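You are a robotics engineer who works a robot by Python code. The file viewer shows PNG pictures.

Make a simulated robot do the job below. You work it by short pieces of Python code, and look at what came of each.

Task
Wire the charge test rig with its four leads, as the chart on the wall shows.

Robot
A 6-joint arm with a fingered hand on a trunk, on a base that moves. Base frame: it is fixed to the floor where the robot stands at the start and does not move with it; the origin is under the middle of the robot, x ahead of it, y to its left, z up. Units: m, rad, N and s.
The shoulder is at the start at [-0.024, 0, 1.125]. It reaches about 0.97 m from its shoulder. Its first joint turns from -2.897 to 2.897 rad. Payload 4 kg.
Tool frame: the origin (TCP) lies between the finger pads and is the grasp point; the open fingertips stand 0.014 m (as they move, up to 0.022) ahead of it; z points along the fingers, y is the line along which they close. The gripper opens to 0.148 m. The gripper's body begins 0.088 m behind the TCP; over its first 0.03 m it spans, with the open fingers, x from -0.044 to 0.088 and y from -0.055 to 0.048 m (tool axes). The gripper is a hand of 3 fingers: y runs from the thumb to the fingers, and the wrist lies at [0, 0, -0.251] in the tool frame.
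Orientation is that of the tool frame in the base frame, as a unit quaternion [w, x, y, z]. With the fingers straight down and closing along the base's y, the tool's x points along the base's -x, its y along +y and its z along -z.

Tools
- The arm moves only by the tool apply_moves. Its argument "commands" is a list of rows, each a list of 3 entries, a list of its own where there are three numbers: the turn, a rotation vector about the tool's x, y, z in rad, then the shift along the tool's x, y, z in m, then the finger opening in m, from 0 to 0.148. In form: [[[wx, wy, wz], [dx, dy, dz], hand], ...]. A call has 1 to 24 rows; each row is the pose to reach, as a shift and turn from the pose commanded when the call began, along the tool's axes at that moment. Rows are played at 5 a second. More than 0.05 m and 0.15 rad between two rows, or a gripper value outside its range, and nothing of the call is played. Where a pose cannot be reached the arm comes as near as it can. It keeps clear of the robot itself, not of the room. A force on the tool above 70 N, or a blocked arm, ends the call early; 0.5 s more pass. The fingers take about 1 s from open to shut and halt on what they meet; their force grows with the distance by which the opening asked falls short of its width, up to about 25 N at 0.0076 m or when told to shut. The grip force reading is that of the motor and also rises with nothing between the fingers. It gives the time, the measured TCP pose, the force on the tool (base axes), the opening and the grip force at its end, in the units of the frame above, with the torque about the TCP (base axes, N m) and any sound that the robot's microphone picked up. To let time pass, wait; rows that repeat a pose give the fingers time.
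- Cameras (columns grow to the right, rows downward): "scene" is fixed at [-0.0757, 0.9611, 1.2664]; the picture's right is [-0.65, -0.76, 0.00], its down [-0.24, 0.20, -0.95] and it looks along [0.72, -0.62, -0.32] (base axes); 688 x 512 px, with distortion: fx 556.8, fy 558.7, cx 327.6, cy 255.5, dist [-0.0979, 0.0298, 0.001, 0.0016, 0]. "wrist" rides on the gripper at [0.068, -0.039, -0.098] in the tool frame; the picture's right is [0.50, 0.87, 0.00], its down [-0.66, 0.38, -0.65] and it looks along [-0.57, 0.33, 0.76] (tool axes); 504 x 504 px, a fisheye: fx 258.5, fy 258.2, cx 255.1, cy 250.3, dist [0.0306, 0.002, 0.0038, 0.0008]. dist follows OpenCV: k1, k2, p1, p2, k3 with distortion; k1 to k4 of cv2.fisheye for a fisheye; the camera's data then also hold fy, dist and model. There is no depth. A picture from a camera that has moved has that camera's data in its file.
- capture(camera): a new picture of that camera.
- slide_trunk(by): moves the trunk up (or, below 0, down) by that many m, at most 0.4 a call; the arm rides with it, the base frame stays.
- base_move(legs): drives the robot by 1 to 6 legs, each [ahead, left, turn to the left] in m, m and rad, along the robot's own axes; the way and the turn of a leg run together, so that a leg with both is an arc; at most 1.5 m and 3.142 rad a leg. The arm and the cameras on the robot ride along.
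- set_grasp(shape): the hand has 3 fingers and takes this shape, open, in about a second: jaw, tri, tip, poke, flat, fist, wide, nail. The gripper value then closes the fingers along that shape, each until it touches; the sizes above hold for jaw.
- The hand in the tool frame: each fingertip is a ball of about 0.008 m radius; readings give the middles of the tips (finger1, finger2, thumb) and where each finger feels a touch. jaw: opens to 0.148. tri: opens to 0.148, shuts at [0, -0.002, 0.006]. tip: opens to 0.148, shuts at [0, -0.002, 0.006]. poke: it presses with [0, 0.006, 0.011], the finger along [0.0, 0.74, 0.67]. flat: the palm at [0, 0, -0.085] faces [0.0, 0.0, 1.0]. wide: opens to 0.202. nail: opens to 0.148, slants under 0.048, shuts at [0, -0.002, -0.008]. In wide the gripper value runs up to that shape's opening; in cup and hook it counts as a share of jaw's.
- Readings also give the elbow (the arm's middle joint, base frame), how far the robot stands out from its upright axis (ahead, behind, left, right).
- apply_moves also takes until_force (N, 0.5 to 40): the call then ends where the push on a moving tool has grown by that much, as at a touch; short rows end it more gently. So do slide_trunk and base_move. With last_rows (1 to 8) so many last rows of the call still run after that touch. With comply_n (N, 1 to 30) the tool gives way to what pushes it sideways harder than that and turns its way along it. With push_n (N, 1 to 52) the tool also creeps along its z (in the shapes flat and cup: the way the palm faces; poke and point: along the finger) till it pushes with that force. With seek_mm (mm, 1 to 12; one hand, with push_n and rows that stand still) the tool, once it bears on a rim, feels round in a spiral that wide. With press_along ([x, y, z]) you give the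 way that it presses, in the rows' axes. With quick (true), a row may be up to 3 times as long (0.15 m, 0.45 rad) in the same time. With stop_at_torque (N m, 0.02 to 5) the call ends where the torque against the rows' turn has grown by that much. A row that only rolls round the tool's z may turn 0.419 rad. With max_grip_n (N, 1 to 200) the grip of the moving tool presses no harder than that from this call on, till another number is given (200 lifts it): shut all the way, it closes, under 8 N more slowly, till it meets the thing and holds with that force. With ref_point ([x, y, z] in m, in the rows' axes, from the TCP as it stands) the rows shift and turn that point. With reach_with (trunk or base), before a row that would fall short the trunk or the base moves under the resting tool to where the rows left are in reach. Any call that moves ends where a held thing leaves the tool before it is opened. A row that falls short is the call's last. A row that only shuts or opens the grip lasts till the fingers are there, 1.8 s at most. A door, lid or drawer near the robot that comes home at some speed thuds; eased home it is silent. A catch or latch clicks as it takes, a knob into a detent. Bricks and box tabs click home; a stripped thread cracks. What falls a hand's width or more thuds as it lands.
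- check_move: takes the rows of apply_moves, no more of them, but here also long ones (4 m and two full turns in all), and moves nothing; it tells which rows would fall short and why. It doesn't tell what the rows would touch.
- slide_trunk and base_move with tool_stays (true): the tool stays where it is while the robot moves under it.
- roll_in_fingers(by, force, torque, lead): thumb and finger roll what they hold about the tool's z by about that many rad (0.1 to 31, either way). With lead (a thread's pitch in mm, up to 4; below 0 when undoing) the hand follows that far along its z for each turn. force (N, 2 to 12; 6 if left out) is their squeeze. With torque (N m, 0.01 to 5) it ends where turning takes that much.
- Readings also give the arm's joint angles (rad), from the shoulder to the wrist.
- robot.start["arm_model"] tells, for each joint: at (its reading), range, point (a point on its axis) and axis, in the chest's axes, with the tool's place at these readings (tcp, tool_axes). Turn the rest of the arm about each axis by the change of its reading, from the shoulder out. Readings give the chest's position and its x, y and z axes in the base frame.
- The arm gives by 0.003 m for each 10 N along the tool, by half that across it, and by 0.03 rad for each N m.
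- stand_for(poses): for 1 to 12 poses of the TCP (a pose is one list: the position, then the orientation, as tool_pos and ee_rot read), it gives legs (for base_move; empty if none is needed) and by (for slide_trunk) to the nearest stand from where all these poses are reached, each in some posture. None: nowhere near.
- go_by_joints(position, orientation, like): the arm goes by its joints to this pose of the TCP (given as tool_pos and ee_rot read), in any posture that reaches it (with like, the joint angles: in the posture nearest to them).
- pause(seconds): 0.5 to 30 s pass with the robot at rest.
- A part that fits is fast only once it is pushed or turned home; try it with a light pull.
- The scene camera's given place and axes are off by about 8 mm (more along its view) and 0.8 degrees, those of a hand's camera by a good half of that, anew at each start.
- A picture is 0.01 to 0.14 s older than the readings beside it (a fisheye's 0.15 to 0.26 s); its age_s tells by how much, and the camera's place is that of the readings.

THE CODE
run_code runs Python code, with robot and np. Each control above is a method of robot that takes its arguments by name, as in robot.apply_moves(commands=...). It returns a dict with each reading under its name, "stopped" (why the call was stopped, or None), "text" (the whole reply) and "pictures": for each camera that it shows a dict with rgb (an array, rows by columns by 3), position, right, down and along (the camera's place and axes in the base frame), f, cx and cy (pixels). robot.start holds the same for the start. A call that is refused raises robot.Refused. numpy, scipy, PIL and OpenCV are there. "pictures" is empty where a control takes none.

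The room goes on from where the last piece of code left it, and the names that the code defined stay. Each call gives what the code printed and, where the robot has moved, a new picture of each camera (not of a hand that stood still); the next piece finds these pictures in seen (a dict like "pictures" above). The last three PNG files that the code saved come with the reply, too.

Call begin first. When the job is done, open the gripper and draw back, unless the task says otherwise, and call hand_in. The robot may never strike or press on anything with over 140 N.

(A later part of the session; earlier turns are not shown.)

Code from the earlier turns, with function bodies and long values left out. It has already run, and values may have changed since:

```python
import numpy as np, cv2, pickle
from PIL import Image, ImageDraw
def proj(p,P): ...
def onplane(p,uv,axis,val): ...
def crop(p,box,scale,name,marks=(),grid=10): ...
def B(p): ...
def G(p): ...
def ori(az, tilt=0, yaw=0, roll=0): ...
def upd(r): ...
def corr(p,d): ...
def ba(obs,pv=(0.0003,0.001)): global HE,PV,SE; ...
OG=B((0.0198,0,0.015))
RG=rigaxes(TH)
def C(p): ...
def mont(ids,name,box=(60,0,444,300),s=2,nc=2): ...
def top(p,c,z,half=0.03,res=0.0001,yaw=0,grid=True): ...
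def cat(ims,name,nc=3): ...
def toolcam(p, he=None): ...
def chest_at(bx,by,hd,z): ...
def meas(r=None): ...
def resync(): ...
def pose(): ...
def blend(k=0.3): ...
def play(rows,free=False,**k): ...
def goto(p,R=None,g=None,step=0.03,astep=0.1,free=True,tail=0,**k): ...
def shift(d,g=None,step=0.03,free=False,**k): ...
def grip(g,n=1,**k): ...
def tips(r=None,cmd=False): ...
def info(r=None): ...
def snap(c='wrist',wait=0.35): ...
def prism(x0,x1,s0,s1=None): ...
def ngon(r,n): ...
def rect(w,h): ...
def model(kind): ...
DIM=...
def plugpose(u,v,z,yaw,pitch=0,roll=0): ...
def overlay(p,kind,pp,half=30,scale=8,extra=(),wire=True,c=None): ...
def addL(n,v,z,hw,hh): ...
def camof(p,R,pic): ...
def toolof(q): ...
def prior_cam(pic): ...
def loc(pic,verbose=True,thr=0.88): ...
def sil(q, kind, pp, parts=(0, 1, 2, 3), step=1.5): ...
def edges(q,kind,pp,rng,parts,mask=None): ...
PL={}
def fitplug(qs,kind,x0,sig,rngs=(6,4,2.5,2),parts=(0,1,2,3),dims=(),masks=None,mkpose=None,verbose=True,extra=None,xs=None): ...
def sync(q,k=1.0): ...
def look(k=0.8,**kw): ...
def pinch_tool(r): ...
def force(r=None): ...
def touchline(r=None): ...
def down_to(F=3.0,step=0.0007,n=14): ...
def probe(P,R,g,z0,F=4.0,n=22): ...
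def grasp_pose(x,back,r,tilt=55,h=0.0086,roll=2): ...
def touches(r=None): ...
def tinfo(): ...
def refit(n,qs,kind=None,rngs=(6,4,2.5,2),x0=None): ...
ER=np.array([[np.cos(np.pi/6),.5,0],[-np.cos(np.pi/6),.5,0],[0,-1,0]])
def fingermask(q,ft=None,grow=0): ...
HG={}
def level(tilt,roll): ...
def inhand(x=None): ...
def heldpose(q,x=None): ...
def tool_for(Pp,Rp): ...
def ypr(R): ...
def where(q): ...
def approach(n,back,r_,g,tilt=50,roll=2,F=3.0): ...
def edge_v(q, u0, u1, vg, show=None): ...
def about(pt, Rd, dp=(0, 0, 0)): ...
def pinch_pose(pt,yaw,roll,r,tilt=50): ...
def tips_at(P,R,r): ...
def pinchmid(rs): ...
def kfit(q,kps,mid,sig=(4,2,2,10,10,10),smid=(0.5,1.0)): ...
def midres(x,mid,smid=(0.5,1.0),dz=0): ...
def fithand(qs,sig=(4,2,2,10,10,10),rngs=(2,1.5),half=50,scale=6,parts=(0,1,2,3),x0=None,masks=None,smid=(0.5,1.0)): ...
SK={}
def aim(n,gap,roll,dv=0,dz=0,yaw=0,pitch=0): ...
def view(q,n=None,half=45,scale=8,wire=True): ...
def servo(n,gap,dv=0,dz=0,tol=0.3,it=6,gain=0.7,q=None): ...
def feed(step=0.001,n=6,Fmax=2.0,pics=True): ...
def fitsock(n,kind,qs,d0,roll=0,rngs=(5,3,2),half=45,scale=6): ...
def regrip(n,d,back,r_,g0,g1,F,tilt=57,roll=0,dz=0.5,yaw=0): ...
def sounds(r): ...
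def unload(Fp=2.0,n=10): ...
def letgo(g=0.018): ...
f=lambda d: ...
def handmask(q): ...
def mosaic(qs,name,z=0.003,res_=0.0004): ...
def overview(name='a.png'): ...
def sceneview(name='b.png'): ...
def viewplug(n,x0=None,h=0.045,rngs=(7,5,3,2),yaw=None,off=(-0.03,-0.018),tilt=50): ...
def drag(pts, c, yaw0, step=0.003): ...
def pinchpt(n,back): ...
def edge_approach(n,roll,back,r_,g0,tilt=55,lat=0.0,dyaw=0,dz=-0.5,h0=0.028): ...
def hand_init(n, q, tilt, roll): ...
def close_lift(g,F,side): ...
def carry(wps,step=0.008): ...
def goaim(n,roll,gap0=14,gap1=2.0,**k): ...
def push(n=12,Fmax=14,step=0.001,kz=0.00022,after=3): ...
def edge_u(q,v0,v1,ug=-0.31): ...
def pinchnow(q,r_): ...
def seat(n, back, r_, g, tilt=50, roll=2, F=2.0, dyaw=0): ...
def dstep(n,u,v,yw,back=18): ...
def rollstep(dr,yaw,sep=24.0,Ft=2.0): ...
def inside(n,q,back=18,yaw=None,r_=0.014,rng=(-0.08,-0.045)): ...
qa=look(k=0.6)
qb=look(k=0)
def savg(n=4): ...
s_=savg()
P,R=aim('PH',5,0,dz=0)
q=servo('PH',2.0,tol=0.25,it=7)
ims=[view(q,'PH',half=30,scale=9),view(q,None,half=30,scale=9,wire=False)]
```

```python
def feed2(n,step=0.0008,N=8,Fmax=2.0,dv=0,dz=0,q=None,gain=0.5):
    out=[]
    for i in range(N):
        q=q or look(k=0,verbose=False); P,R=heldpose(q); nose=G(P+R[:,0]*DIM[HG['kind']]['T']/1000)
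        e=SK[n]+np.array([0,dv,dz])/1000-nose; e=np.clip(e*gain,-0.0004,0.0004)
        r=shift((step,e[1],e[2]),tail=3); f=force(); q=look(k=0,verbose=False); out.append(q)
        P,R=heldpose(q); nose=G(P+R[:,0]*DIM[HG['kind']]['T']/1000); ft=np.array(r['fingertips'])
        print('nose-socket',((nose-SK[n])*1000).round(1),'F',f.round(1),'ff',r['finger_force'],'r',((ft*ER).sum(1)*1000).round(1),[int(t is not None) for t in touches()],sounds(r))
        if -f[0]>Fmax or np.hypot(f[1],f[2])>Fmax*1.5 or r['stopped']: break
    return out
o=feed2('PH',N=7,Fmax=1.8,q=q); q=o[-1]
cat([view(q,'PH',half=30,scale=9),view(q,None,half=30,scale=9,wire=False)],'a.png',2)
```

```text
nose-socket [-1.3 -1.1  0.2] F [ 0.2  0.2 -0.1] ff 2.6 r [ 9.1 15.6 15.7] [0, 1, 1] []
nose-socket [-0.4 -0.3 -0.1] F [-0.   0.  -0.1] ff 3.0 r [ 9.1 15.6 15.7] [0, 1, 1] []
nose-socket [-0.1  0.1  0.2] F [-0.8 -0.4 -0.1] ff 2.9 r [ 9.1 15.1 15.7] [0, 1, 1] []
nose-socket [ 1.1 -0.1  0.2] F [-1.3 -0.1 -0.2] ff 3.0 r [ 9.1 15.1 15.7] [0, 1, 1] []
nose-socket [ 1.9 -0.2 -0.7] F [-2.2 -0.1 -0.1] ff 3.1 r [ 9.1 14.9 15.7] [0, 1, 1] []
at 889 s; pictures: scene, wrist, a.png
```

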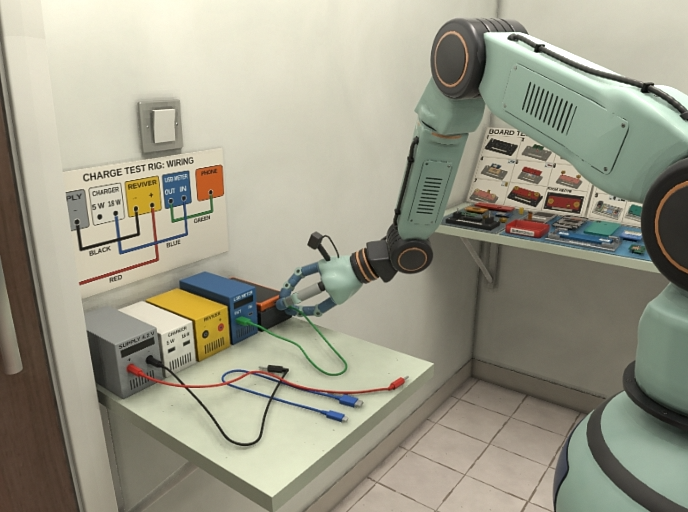

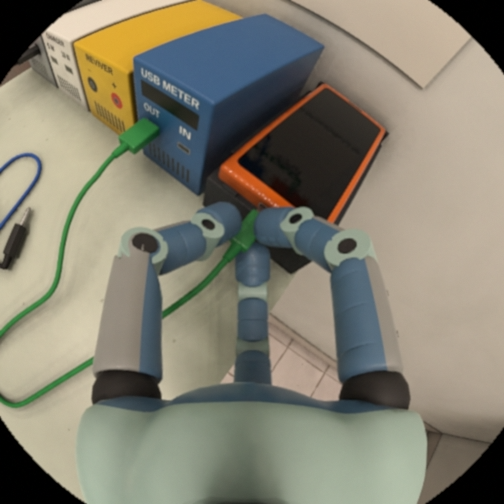

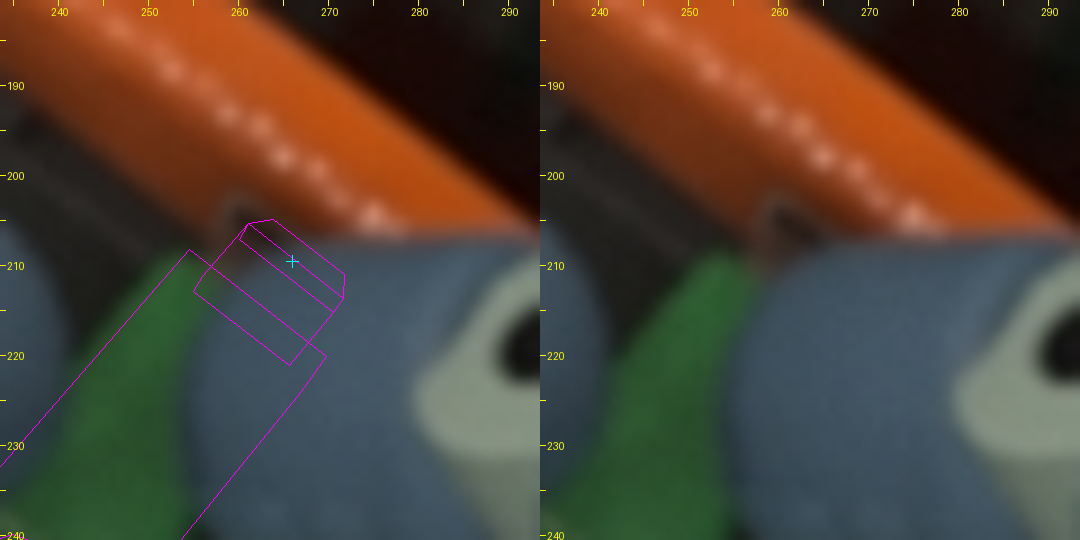

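```python
r=grip(0.006,3,max_grip_n=6); info(); tinfo(); qa=look(k=0,verbose=False)
o=push(5,4.5,step=0.0008); q=o[-1]; tinfo()
cat([view(qa,'PH',half=30,scale=9),view(q,'PH',half=30,scale=9),view(qa,None,half=30,scale=9,wire=False),view(q,None,half=30,scale=9,wire=False)],'a.png',2)
```

```text
cmd [ -25.2 -158.4   51.8] meas [ -23.9 -159.5   51.8] F [-1.9 -0.3 -0. ] w 0.0156 ff 4.2 r [ 9.4 14.2 15.7] z [3.4 4.3 5.9]
    touch: [[0.0033, 0.0067, 0.0121], [-0.008, 0.0031, 0.005], [-0.0023, -0.0097, 0.0043]]
   tips [[-15.4, -163.1, 55.6], [-24.1, -164.9, 37.9], [-25.2, -142.8, 51.6]] contacts (rig axes, from tip) [[5.0, 2.5, -8.0], [1.0, 4.4, 4.0], [-0.0, -6.2, -1.9]]
tcp [ -24.9 -160.1   51.8] F [-1.5 -0.6  0.9] ff 4.1 r [ 9.4 15.1 15.7] [1, 1, 1] []
tcp [ -24.8 -159.7   52. ] F [-1.9 -0.6  0. ] ff 4.1 r [ 9.4 15.1 15. ] [1, 1, 1] []
tcp [ -23.7 -159.7   53.5] F [-3.7 -0.4  0.3] ff 6.5 r [ 8.7 14.4 15.7] [1, 1, 1] []
tcp [ -23.  -159.8   53.5] F [-4.2 -1.   1.6] ff 5.5 r [ 7.6 14.4 14.8] [1, 1, 1] []
tcp [ -22.9 -159.7   53.4] F [-4.1 -0.9  1.4] ff 5.5 r [ 8.  14.4 14.8] [1, 1, 1] []
   tips [[-16.0, -161.7, 57.2], [-23.2, -163.1, 38.9], [-24.1, -143.1, 54.1]] contacts (rig axes, from tip) [[6.1, 1.8, -6.9], [0.7, 3.3, 5.3], [-0.4, -4.5, -3.7]]
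at 895 s; pictures: scene, wrist, a.png
```

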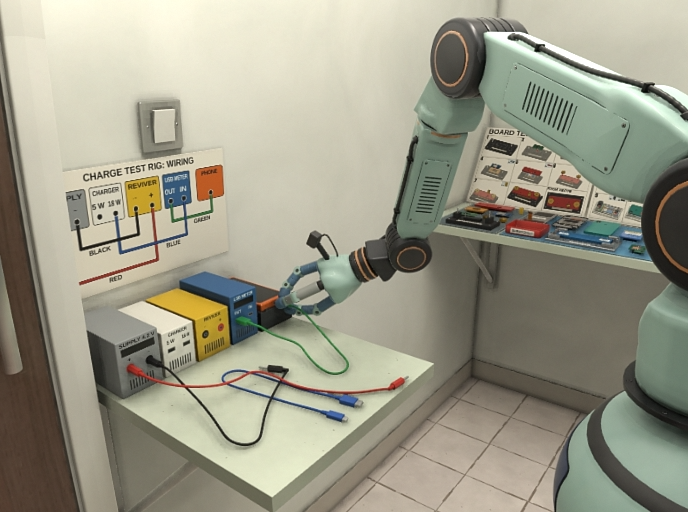

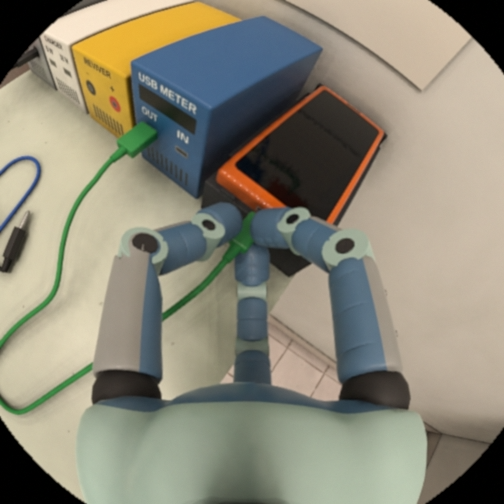

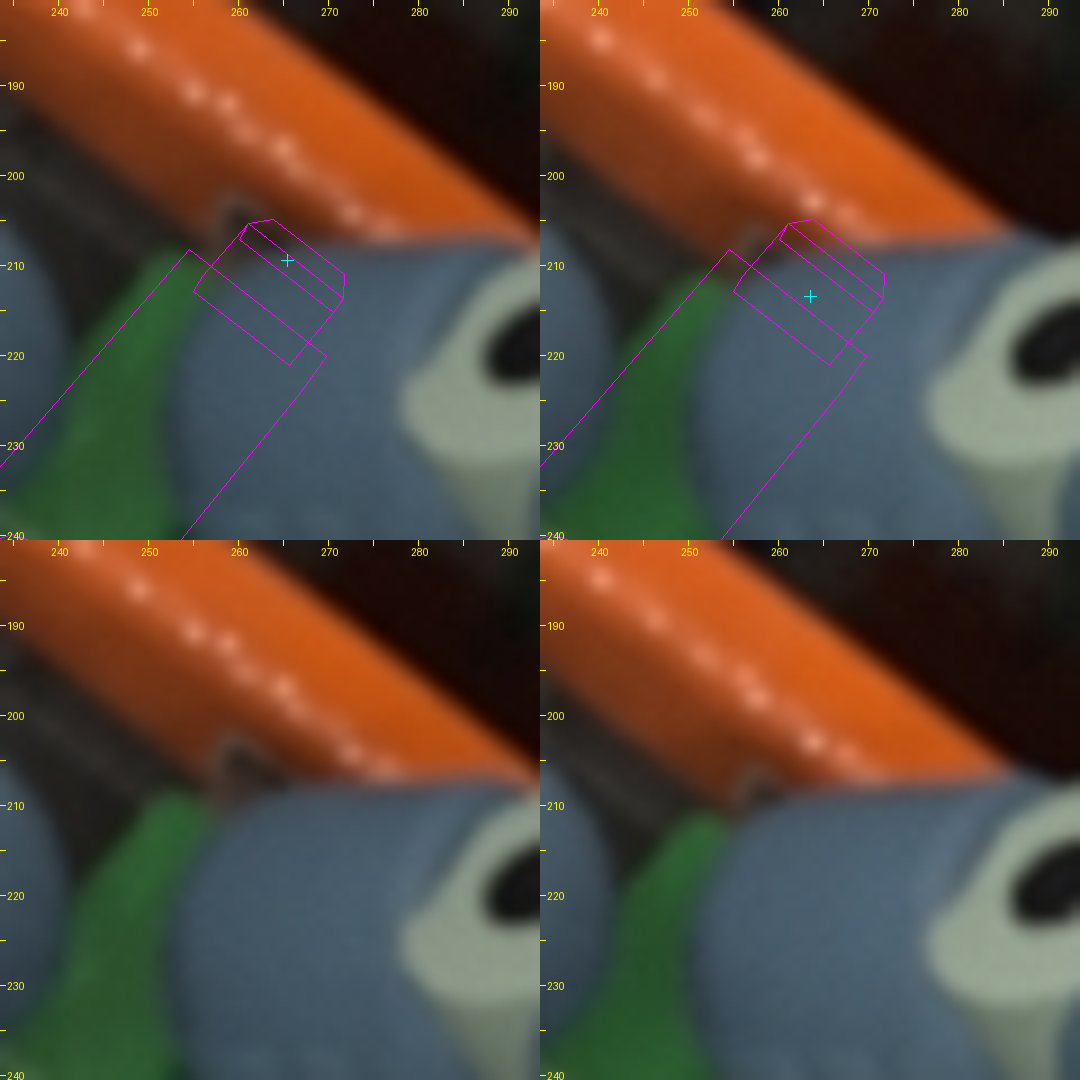

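```python
ims=[]
for qq in (qa,q):
    P,R=heldpose(qq); x0=np.r_[G(P)*1000,ypr(R)]; 
    x=fitplug([qq],'C',[x0[0]-1,-154.4,44.8,0,0,0],[3,.3,.3,5,5,8],rngs=(3,2,1.5),parts=(0,3))
    ims.append(overlay(qq,'C',plugpose(*x),half=38,scale=7,extra=[B(SK['PH'])])); print('rigid',x0.round(1))
s_=savg(); ims+=[overlay(q,'C',plugpose(*x),half=38,scale=7,wire=False),overlay(s_,'C',plugpose(*x),half=19,scale=14)]
cat(ims,'a.png',2)
```

```text
fit [  -6.13 -154.13   44.85    1.27   -0.09   -4.35] n [46] med res px 0.24
rigid [  -5.4 -154.9   44.3   -0.1   -0.2   -0.1]
fit [  -4.72 -154.27   44.84    0.51   -0.85   -5.56] n [44] med res px 0.32
rigid [  -3.4 -154.3   45.9   -0.1   -0.1   -0.1]
at 895 s; pictures: a.png
```

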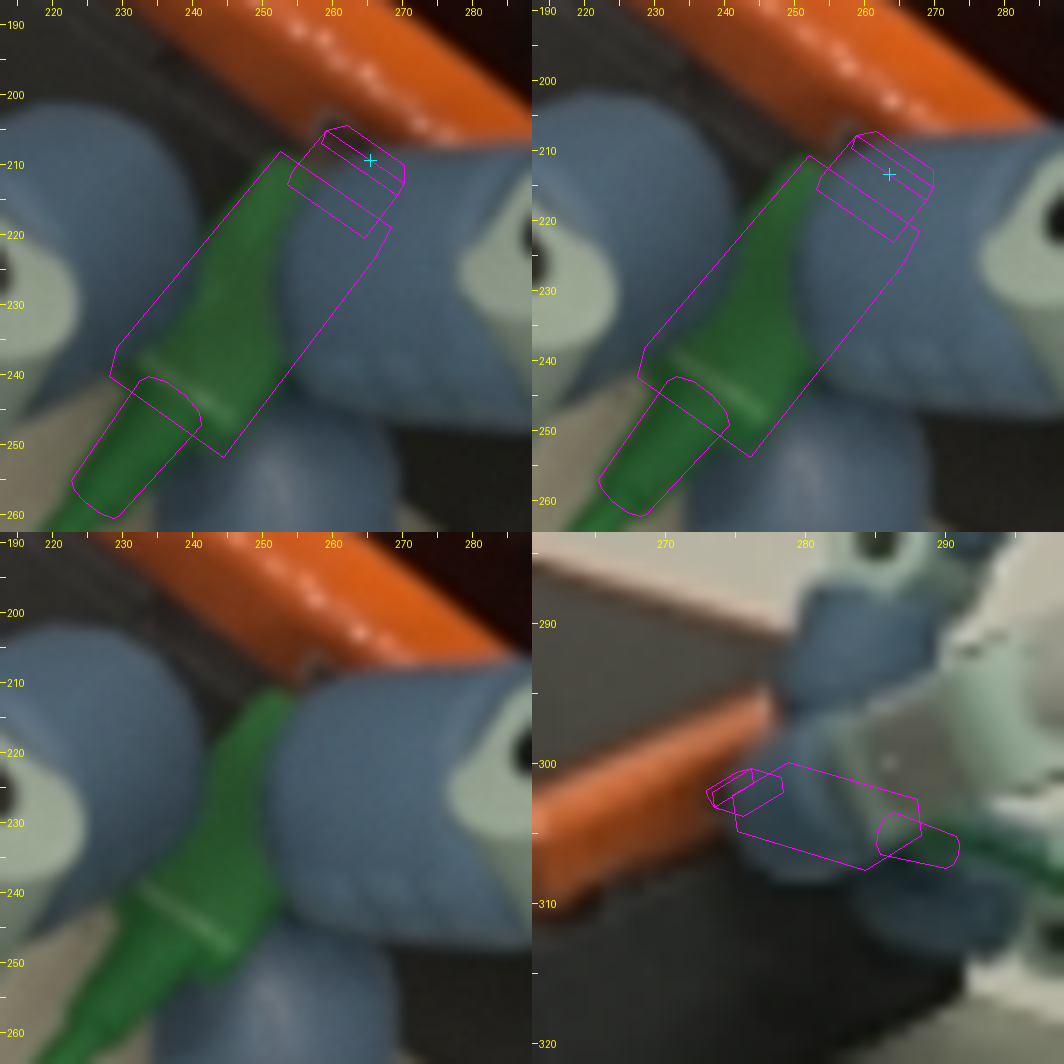

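```python
def depth(n,kind,q,d0,show=True):
    c=SK[n]*1000; x=fitplug([q],kind,[-d0,c[1],c[2],0,0,0],[3,.3,.3,5,5,8],rngs=(3,2,1.5),parts=(0,3))
    return x,overlay(q,kind,plugpose(*x),half=38,scale=7,extra=[B(SK[n])])
r=grip(0.003,3,max_grip_n=10); info(); tinfo(); qa=look(k=0,verbose=False); x,im=depth('PH','C',qa,4.7); ims=[im]
o=push(9,10,step=0.0009,after=1); q=o[-1]; tinfo(); x,im=depth('PH','C',q,2.5); ims+=[im]
cat(ims+[overlay(q,'C',plugpose(*x),half=38,scale=7,wire=False)],'a.png',3)
```

```text
cmd [ -21.2 -158.6   52.3] meas [ -21.5 -158.6   53.2] F [-4.2 -0.7  1.6] w 0.015 ff 10.4 r [ 7.8 14.4 13.9] z [1.7 4.8 6. ]
    touch: [[0.0035, 0.0055, 0.0111], [-0.0076, 0.0029, 0.0043], [-0.0028, -0.0095, 0.0049]]
   tips [[-15.3, -162.2, 56.8], [-21.8, -163.0, 38.6], [-21.9, -143.5, 52.8]] contacts (rig axes, from tip) [[6.2, 3.1, -6.9], [0.9, 3.4, 5.4], [-0.5, -4.5, -2.5]]
fit [  -4.69 -154.33   44.83    1.32   -1.4    -4.3 ] n [39] med res px 0.25
tcp [ -22.2 -160.    53.8] F [-4.6 -1.2  2. ] ff 9.9 r [ 7.6 14.4 13.9] [1, 1, 1] []
tcp [ -21.  -160.8   54.1] F [-4.2 -1.5  1.5] ff 9.6 r [ 5.2 13.4 10.5] [1, 1, 1] []
tcp [ -18.9 -160.4   53.1] F [-1.5 -0.4 -0.5] ff 9.7 r [ 8.1 10.2 11.4] [0, 0, 0] []
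tcp [ -17.8 -160.9   54.3] F [-1.7 -0.3 -0.7] ff 0.1 r [6.3 9.2 9.1] [0, 0, 0] []
STOPPED stopped in row 2: the held thing left the tool; the commanded pose is now the measured one
tcp [ -18.  -160.7   53.9] F [ 0.5 -1.2 -0.2] ff 0.1 r [ 9.5 10.2  8.2] [0, 0, 0] []
   tips [[-8.5, -161.4, 55.9], [-17.1, -161.1, 41.2], [-17.2, -149.2, 51.8]] contacts (rig axes, from tip) [None, None, None]
fit [  -1.84 -154.41   44.81    1.75   -0.07   -0.75] n [23] med res px 0.29
at 902 s; pictures: scene, wrist, a.png
```

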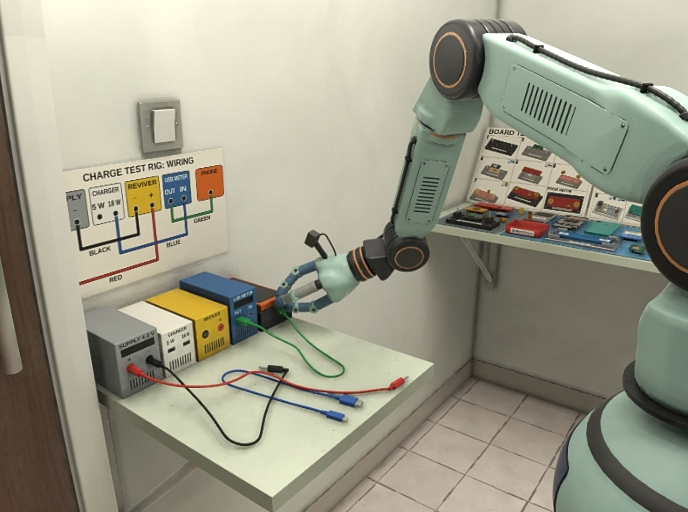

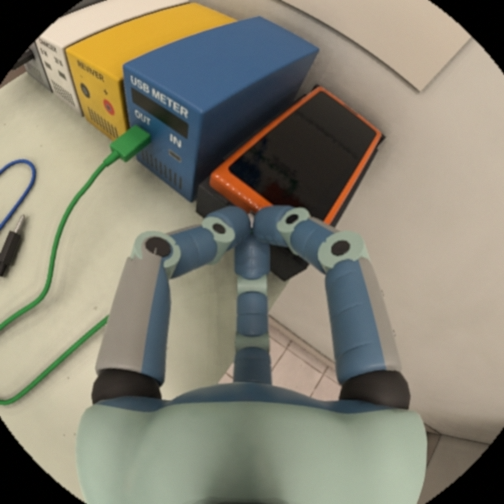

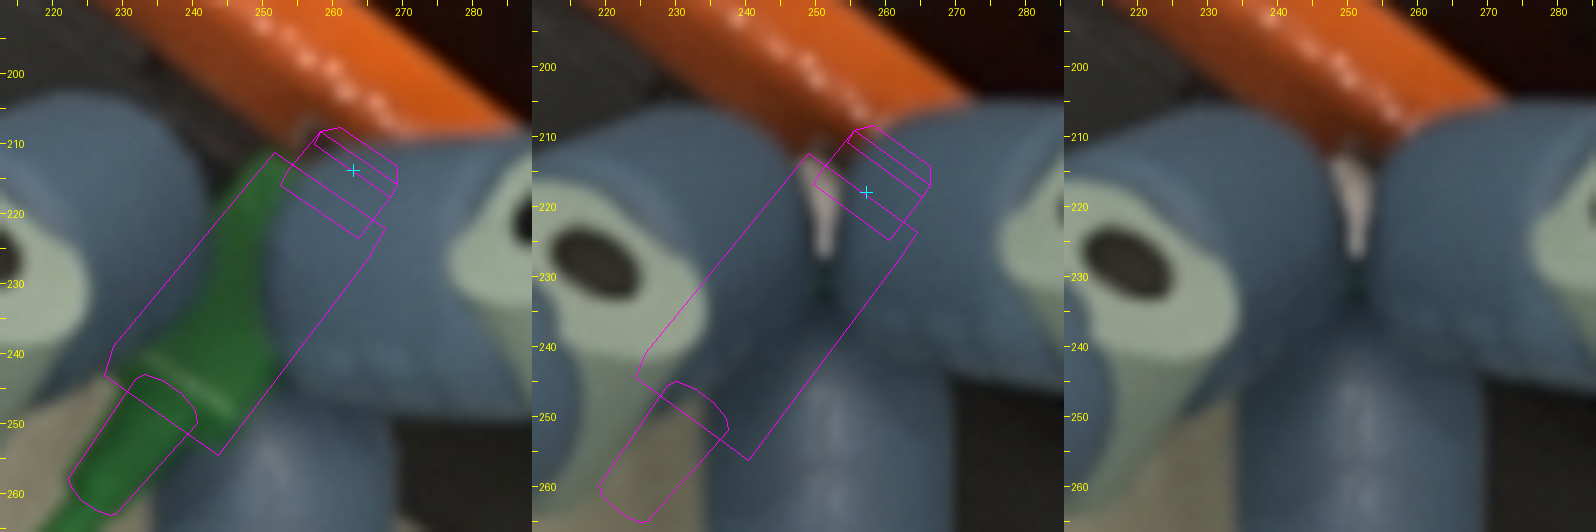

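```python
s_=savg(); crop(s_,(255,280,315,335),16,'a.png',marks=[proj(s_,B(SK['PH']))]); q=look(k=0)
crop(q,(180,180,320,320),7,'b.png',marks=[proj(q,B(SK['PH']))]); info(); tinfo()
```

```text
loc 403 13 marks, res 0.15 shift [ 0.25 -0.72  0.19] [ 0.  -1.7  0.9] tcp [ -18.  -160.7   53.8] cmd [ -19.1 -159.2   53. ]
cmd [ -19.1 -159.2   53. ] meas [ -19.1 -159.2   53. ] F [ 0.5 -1.2 -0.2] w 0.0033 ff 0.1 r [ 9.5 10.2  8.2] z [6.  6.4 6.1]
    stopped in row 2: the held thing left the tool; the commanded pose is now the measured one
   tips [[-8.5, -161.4, 55.9], [-17.1, -161.1, 41.2], [-17.2, -149.2, 51.8]] contacts (rig axes, from tip) [None, None, None]
at 902 s; pictures: a.png, b.png
```

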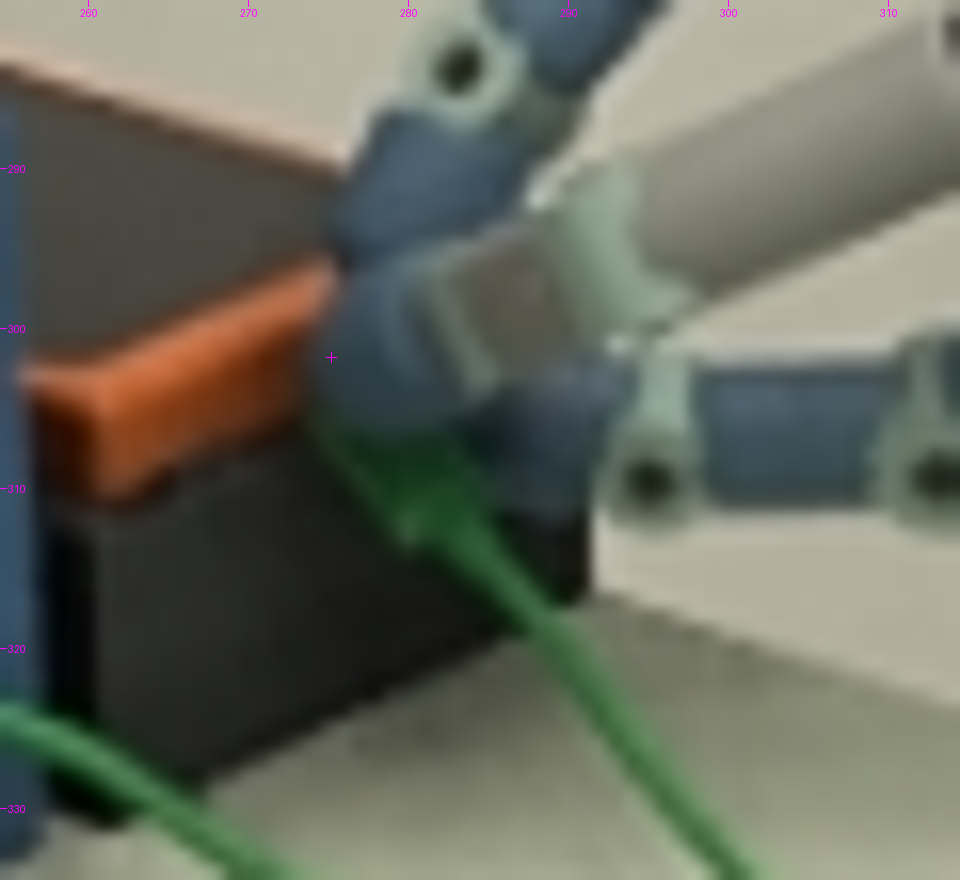

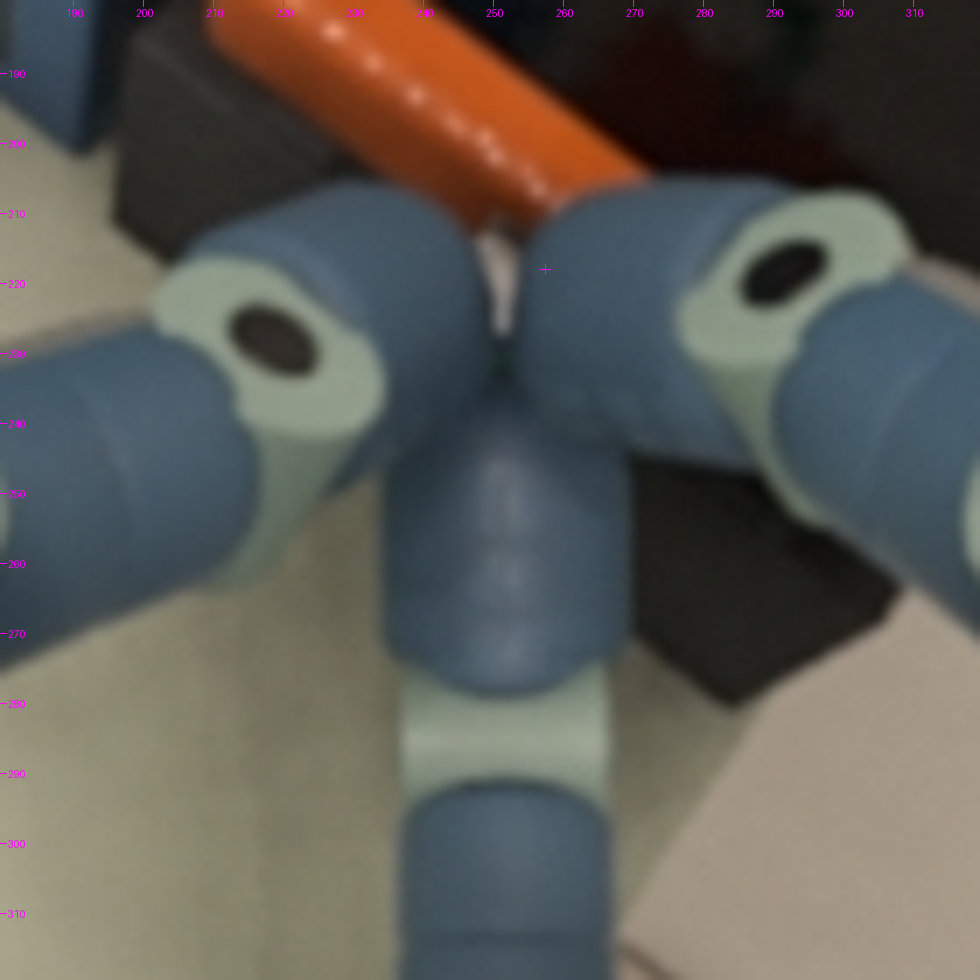

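```python
r=shift((-0.003,-0.003,0.002),step=0.0015,tail=1); info()
r=shift((-0.010,-0.006,0.012),step=0.003,tail=2); a=look(k=0.8)
r=shift((-0.012,-0.016,0.006),step=0.005,tail=2); b=look(k=0.8); s_=savg()
c=proj(a,B(SK['PH'])); d=proj(b,B(SK['PH']))
i1=crop(a,(int(c[0])-65,int(c[1])-25,int(c[0])+25,int(c[1])+65),6,None,marks=[c]); i2=crop(b,(int(d[0])-65,int(d[1])-25,int(d[0])+25,int(d[1])+65),6,None,marks=[d]); i3=crop(s_,(260,285,305,330),12,None,marks=[proj(s_,B(SK['PH']))])
cat([np.array(i) for i in (i1,i2,i3)],'a.png',3)
```

```text
cmd [ -22.1 -162.2   55. ] meas [ -20.6 -161.8   55.2] F [-0.5 -0.3 -0.6] w 0.0037 ff 0.1 r [9.5 9.4 8.2] z [6.  6.3 6.1]
loc 404 15 marks, res 0.14 shift [-0.98 -0.18 -0.47] [-0.3 -1.6 -0.1] tcp [ -30.8 -169.6   67.5] cmd [ -32.1 -168.2   67. ]
loc 405 15 marks, res 0.13 shift [-0.67 -0.02  0.79] [-0.3 -1.7 -0.7] tcp [ -42.3 -184.7   74.3] cmd [ -43.1 -185.3   73.4]
at 906 s; pictures: scene, wrist, a.png
```

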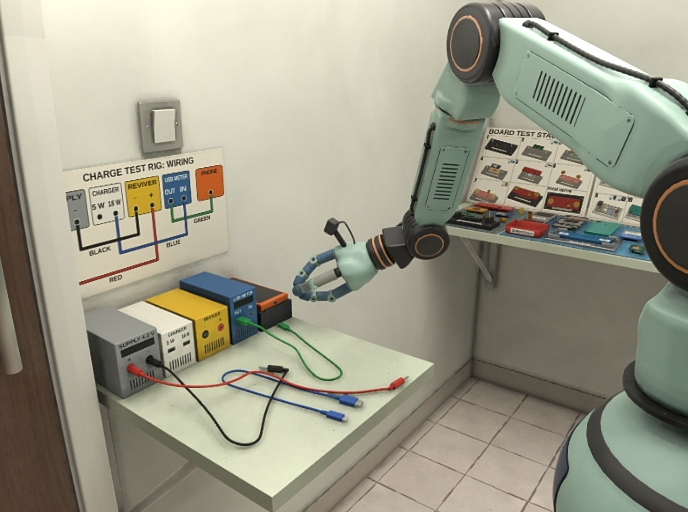

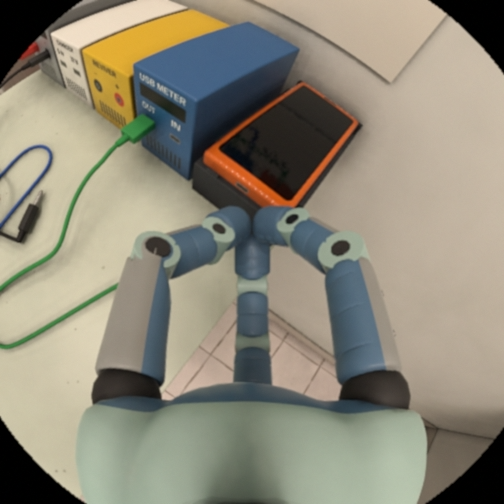

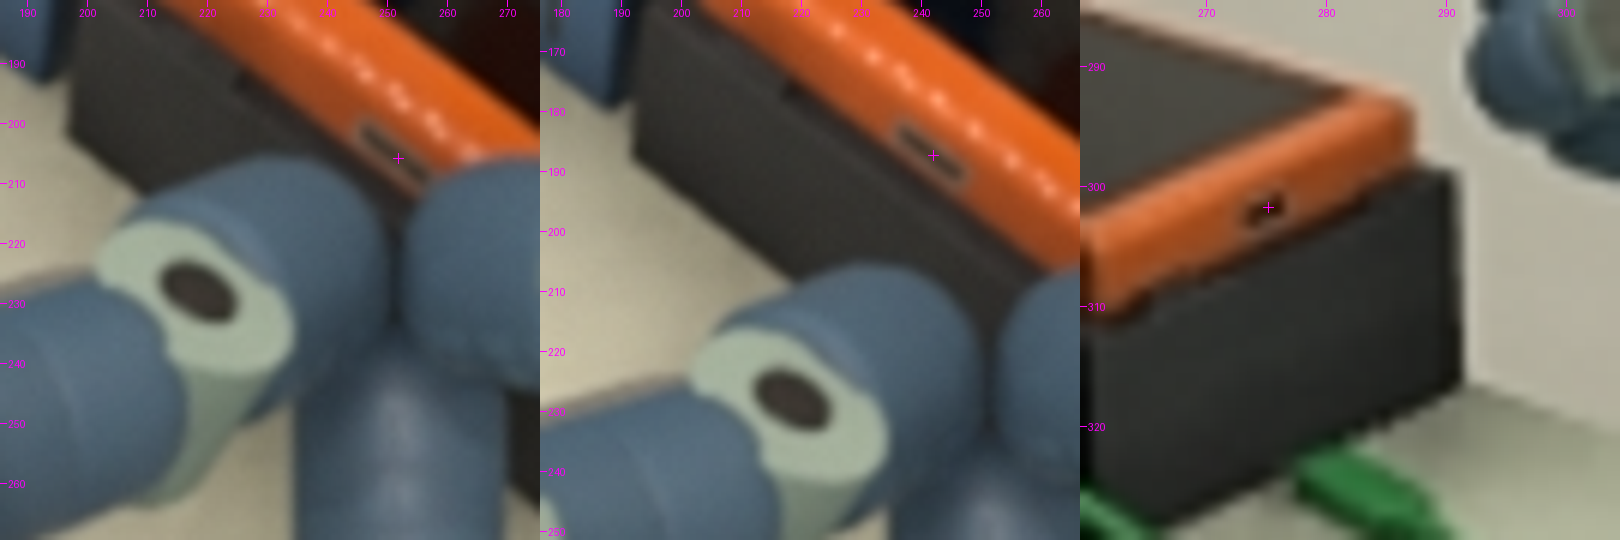

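```python
r=goto(B((-0.065,-0.185,0.07)),ori(30,52,0,8),g=0.02,step=0.01,tail=2); a=look()
s_=savg(); print(G(onplane(s_,(278.5,323.5),2,OG[2]+0.0036))*1000, G(onplane(s_,(288,328),2,OG[2]+0.0036))*1000)
Image.fromarray(top(a,(-0.035,-0.15),0.006,half=0.04,res=0.0001)).save('a.png')
```

```text
loc 410 5 marks, res 0.24 shift [-0.24 -0.35  0.63] [-2.2 -1.  -0.4] tcp [ -65.4 -186.2   70.6] cmd [ -65.1 -185.3   69.9]
[  -8.8865 -151.7449    3.6   ] [ -36.4121 -147.9725    3.6   ]
at 908 s; pictures: scene, wrist, a.png
```

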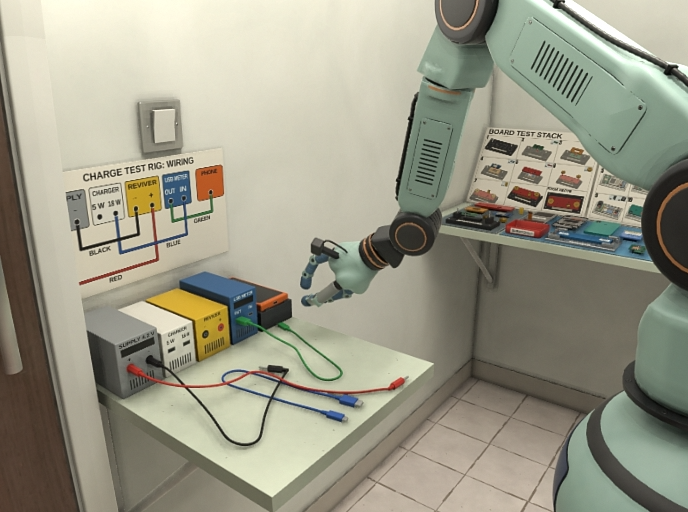

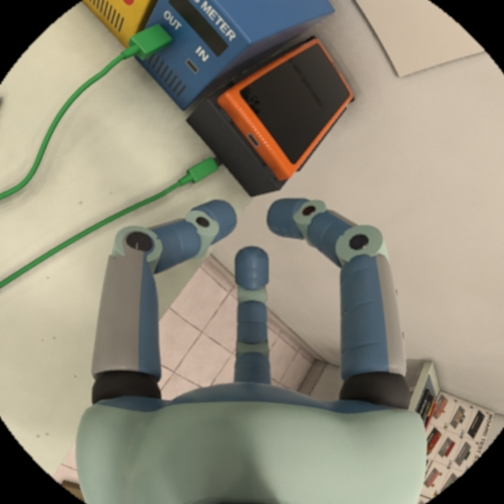

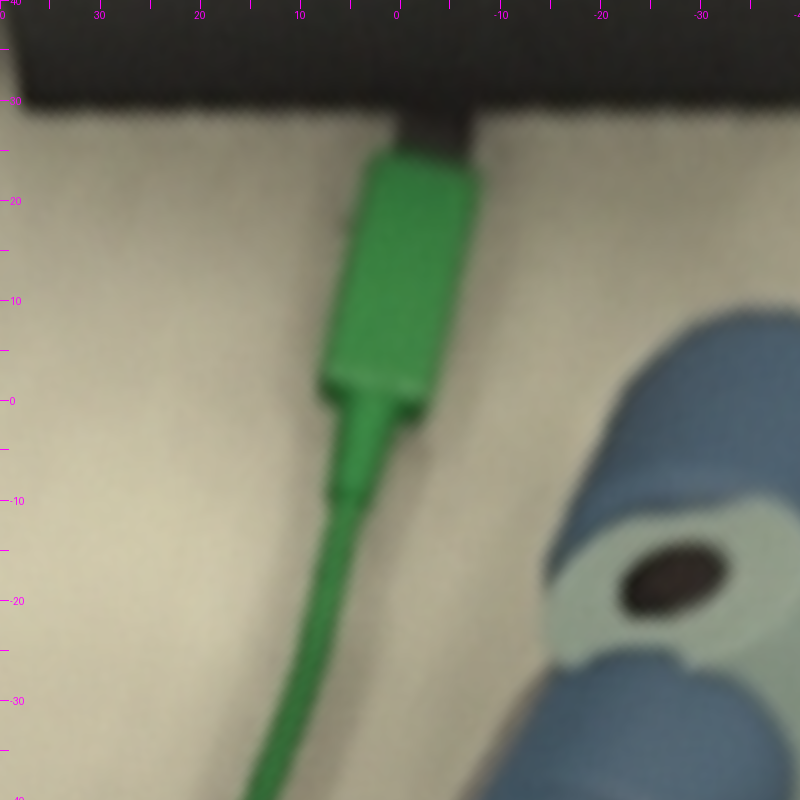

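```python
ims=refit('gC',[a],x0=[-11,-152.5,3.6,-12,0,0],rngs=(4,3,2))
c=pinchpt('gC',19); P,Rn=pinch_pose((c[0],c[1],8.6),PL['gC'][3],2,0.014,tilt=55); print(tips_at(P,Rn,0.016).round(1))
r=goto(P+RG@[-0.012,0,0.03],Rn,g=0.016,step=0.01,tail=1); q=look(k=0.6)
r=goto(P+RG@[-0.006,0,0.012],Rn,step=0.005,tail=2,free=False); q=look(k=0.6); info()
q,i2=seat('gC',19.5,0.014,0.016,tilt=55); ims+=i2
cat(ims,'a.png',2)
```

```text
fit [ -11.51 -152.6     3.62  -13.01   -0.02    0.  ] n [70] med res px 0.41
[[ -17.3 -151.9   27.4]
 [ -33.7 -161.7    7.3]
 [ -27.5 -134.7    8.3]]
loc 415 5 marks, res 0.33 shift [-0.85 -0.12  0.66] [-0.9 -0.6 -1. ] tcp [ -43.9 -147.7   48. ] cmd [ -43.2 -147.9   47.7]
loc 416 3 marks, res 0.28 shift [-1.09  1.22  0.51] [-3.1 -0.1 -2.9] tcp [ -36.4 -147.9   29.4] cmd [ -37.  -148.4   29.8]
cmd [ -36.6 -148.1   29.5] meas [ -35.6 -148.7   28.2] F [ 0.2 -0.6  0.3] w 0.0153 ff 0.1 r [14.9 16.2 16.1] z [5.7 5.1 5.5]
fit [ -10.72 -151.88    3.58  -12.32   -0.01    0.  ] n [57] med res px 0.28
fit [ -10.85 -151.93    3.59  -12.54    0.      0.  ] n [57] med res px 0.19
   err [-0.3  1.5]
cmd [ -30.9 -147.4   18.6] meas [ -32.7 -145.9   19. ] F [ 0.4 -0.1  2. ] w 0.0159 ff 0.1 r [14.9 15.6 16.1] z [5.7 5.  5.5]
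    touch: [-, [-0.0202, 0.0071, 0.0106], [-0.005, -0.0178, 0.015]]
   tips [[-19.9, -149.1, 28.0], [-35.5, -159.3, 10.0], [-29.8, -131.8, 9.9]] contacts (rig axes, from tip) [None, [0.1, -2.0, -9.1], [4.5, -1.7, -9.8]]
fit [ -10.56 -151.55    3.58  -13.04    0.01    0.  ] n [69] med res px 0.24
   err [0.1 0.3]
at 916 s; pictures: scene, wrist, a.png
```

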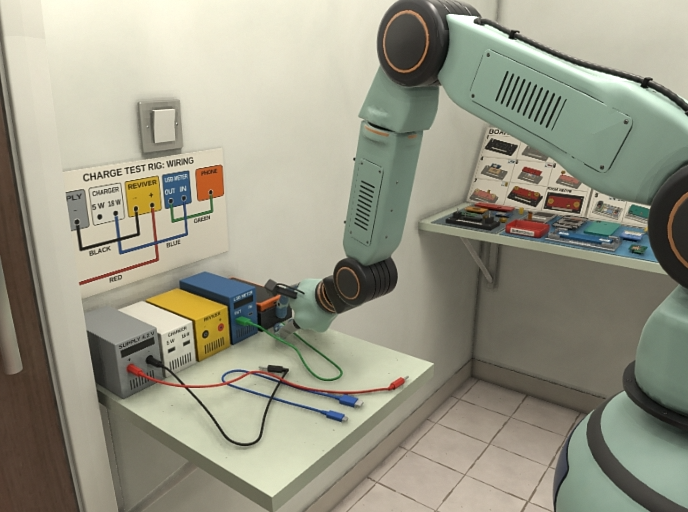

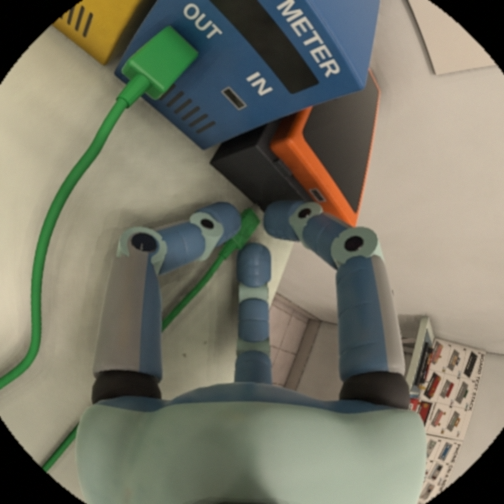

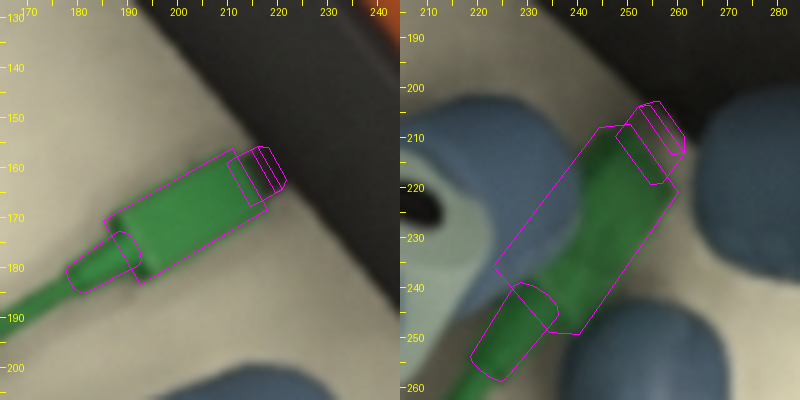

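```python
r=grip(0.011,5,max_grip_n=3); info(); tinfo()
r=shift((0,0,-0.0012),tail=3); info(); tinfo()
b=look(k=0,verbose=False); ims=refit('gC',[b],rngs=(3,2))
def cmdpinch(r_): p,R=pose(); return G(p+R@pinch_tool(r_))*1000
DR={'c':cmdpinch(0.0135)[:2],'y':ypr(pose()[1]@ori(30,55,0,2).T@RG)[0]}; print(DR,pinchpt('gC',19.5))
for w in [(-48,-160,-10),(-66,-178,-5),(-76,-191,3)]:
    q,i2=dstep('gC',*w,back=19.5); ims+=i2
    if abs(PL['gC'][3]-w[2])>18: break
print(edge_v(q,-0.04,-0.012,-0.2), pinchpt('gC',19.5))
cat(ims,'a.png',4)
```

```text
cmd [ -30.9 -147.4   18.6] meas [ -30.9 -145.8   17.4] F [ 0.1 -0.1  0.7] w 0.0146 ff 2.8 r [11.8 12.5 14.6] z [3.8 5.8 4.9]
    touch: [-, [-0.0094, 0.0005, 0.0072], [-0.0045, -0.0103, 0.0056]]
   tips [[-21.3, -148.0, 24.9], [-31.8, -156.7, 8.9], [-28.1, -133.0, 9.4]] contacts (rig axes, from tip) [None, [1.3, 5.9, -2.3], [-1.9, -5.8, -2.3]]
cmd [ -30.9 -147.4   17.4] meas [ -30.9 -145.8   16.9] F [-0.2  0.2  1.4] w 0.0147 ff 3.6 r [11.8 12.8 14.6] z [3.8 5.4 4.9]
    touch: [-, [-0.0107, 0.0014, 0.0069], [-0.0049, -0.0112, 0.0083]]
   tips [[-21.3, -148.0, 24.4], [-31.6, -157.6, 9.5], [-28.1, -133.0, 8.8]] contacts (rig axes, from tip) [None, [0.2, 5.6, -3.9], [0.0, -5.5, -4.4]]
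fit [ -11.17 -151.      3.57  -11.82    0.01    0.01] n [56] med res px 0.43
{'c': array([ -29.7803, -147.3001]), 'y': np.float64(-12.31440807617928)} [ -30.2593 -147.0045]
drag (-48, -160, -10) F [ 0.1 -0.4  0.7] ff 3.0 [11.8 12.7 14.6] [0, 1, 1]
fit [ -29.16 -160.36    3.57   -8.94   -0.      0.01] n [59] med res px 0.26
   tips [[-38.3, -158.4, 26.3], [-48.3, -168.5, 11.5], [-45.8, -143.8, 10.7]] contacts (rig axes, from tip) [None, [0.6, 6.7, -3.0], [-2.0, -6.2, -3.0]]
   shoulder from pinch [19.7  0.3] lag 1.1
drag (-66, -178, -5) F [ 0.5 -0.4  2.4] ff 3.4 [11.8 13.8 14.6] [0, 1, 1]
fit [ -46.94 -176.64    3.57   -3.64   -0.01    0.  ] n [58] med res px 0.28
   tips [[-57.6, -176.8, 24.5], [-67.6, -187.9, 8.5], [-66.2, -162.8, 8.9]] contacts (rig axes, from tip) [None, [0.8, 6.3, -2.5], [1.8, -5.8, -3.4]]
   shoulder from pinch [19.6  0.9] lag 1.4
drag (-76, -191, 3) F [0.5 0.6 1.6] ff 2.9 [11.8 13.8 14.6] [0, 1, 1]
fit [ -56.58 -188.54    3.56    3.17   -0.01    0.01] n [58] med res px 0.26
   tips [[-67.4, -189.4, 24.7], [-75.7, -202.0, 8.7], [-77.9, -176.9, 9.0]] contacts (rig axes, from tip) [None, [-0.1, 6.7, -2.1], [0.3, -6.6, -2.3]]
   shoulder from pinch [19.6  1. ] lag 0.2
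[-199.  -207.6 -202.8 -198.5] [ -76.0544 -189.6169]
at 924 s; pictures: scene, wrist, a.png
```

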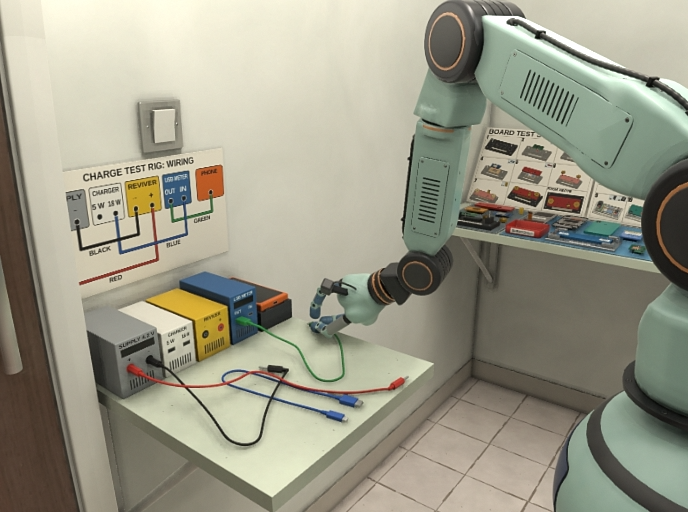

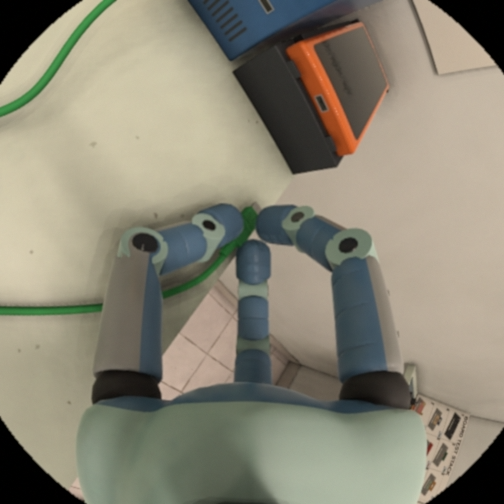

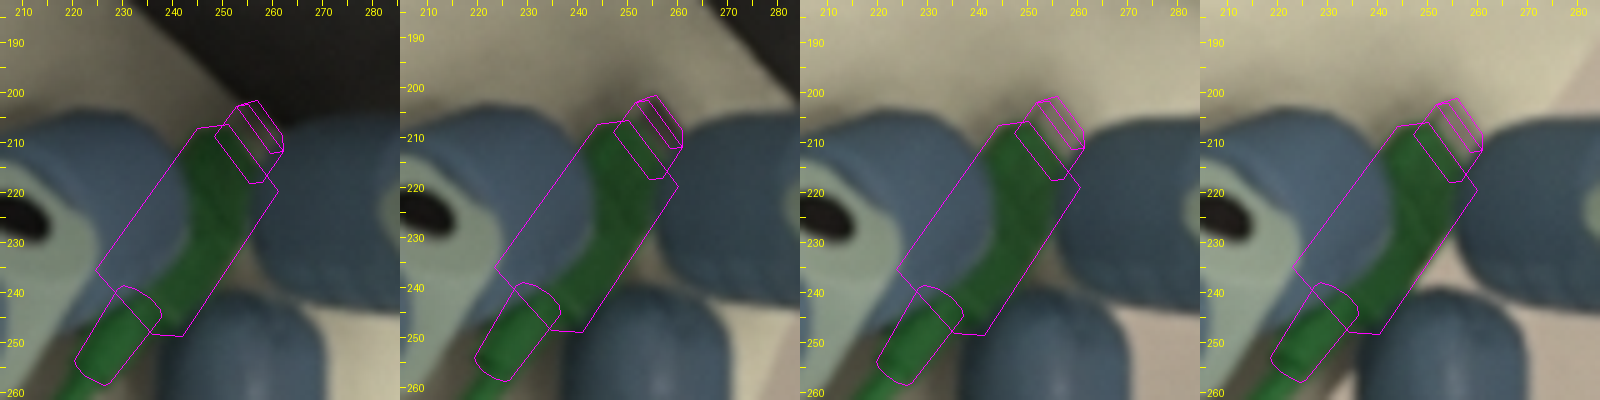

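```python
q,ims=dstep('gC',-95,-196.5,0,back=19.5); d,i2=inside('gC',q,back=19.5,rng=(-0.045,-0.015))
if d>3.6: r=shift((0,-(d-3.0)/1000,0),step=0.0015,tail=3); q=look(k=0,verbose=False); d,i2=inside('gC',q,back=19.5,rng=(-0.045,-0.015))
r=grip(0.011,3,max_grip_n=1.5)
for i in range(4):
    q=rollstep(4,0,Ft=3.0)
    if abs(force()[2])>7: break
d,i2=inside('gC',q,back=19.5,rng=(-0.045,-0.015)); ims+=i2
cat(ims,'a.png',2)
```

```text
drag (-95, -196.5, 0) F [0.3 0.  2.6] ff 3.0 [11.8 13.8 14.6] [0, 1, 1]
fit [ -77.33 -193.73    3.59   -1.32   -0.02   -0.  ] n [53] med res px 0.41
   tips [[-86.3, -193.3, 23.9], [-95.3, -205.2, 7.9], [-96.2, -180.1, 8.3]] contacts (rig axes, from tip) [None, [0.9, 7.4, -1.4], [0.6, -6.3, -3.0]]
   shoulder from pinch [17.6  0.9] lag -1.3
fit [ -75.79 -194.21    3.59   -2.39   -0.      0.  ] n [49] med res px 0.38
   inside by 5.9 pinch [ -95.  -194.2    8.1] edge -199.3
fit [ -74.22 -197.19    3.56    0.25   -0.01    0.  ] n [55] med res px 0.23
   inside by 3.1 pinch [ -95.3 -198.     9. ] edge -200.4
roll 4.9 F [0.5 1.8 4.3] ff 1.4 [13.6 13.8 14.6]
   tips [[-85.3, -200.4, 25.5], [-95.9, -210.6, 7.7], [-96.8, -185.6, 9.8]] contacts (rig axes, from tip) [None, [0.2, 7.0, -0.6], [1.4, -5.0, -3.3]]
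roll 8.9 F [0.3 0.6 5. ] ff 1.8 [13.6 13.8 14.6]
   tips [[-86.0, -200.2, 25.0], [-96.4, -209.1, 6.4], [-97.3, -184.3, 10.3]] contacts (rig axes, from tip) [None, [0.1, 6.3, -0.2], [0.6, -4.0, -4.6]]
roll 12.9 F [-0.6  0.8  3.4] ff 1.8 [13.6 13.8 14.6]
   tips [[-84.8, -201.8, 24.8], [-95.3, -209.4, 5.7], [-95.5, -184.8, 10.3]] contacts (rig axes, from tip) [None, [0.1, 7.0, 0.2], [-1.0, -5.7, -2.5]]
roll 14.8 F [-0.4  0.6  2.7] ff 1.5 [13.6 13.8 14.6]
   tips [[-85.5, -204.1, 22.7], [-96.0, -210.4, 3.1], [-96.1, -186.2, 9.5]] contacts (rig axes, from tip) [None, [0.9, 8.2, 0.5], [-0.4, -5.0, -3.4]]
fit [ -75.65 -197.71    3.6    -1.37    0.     -0.01] n [57] med res px 0.20
   inside by 2.1 pinch [ -95.7 -198.8    6.6] edge -199.3
at 933 s; pictures: scene, wrist, a.png
```

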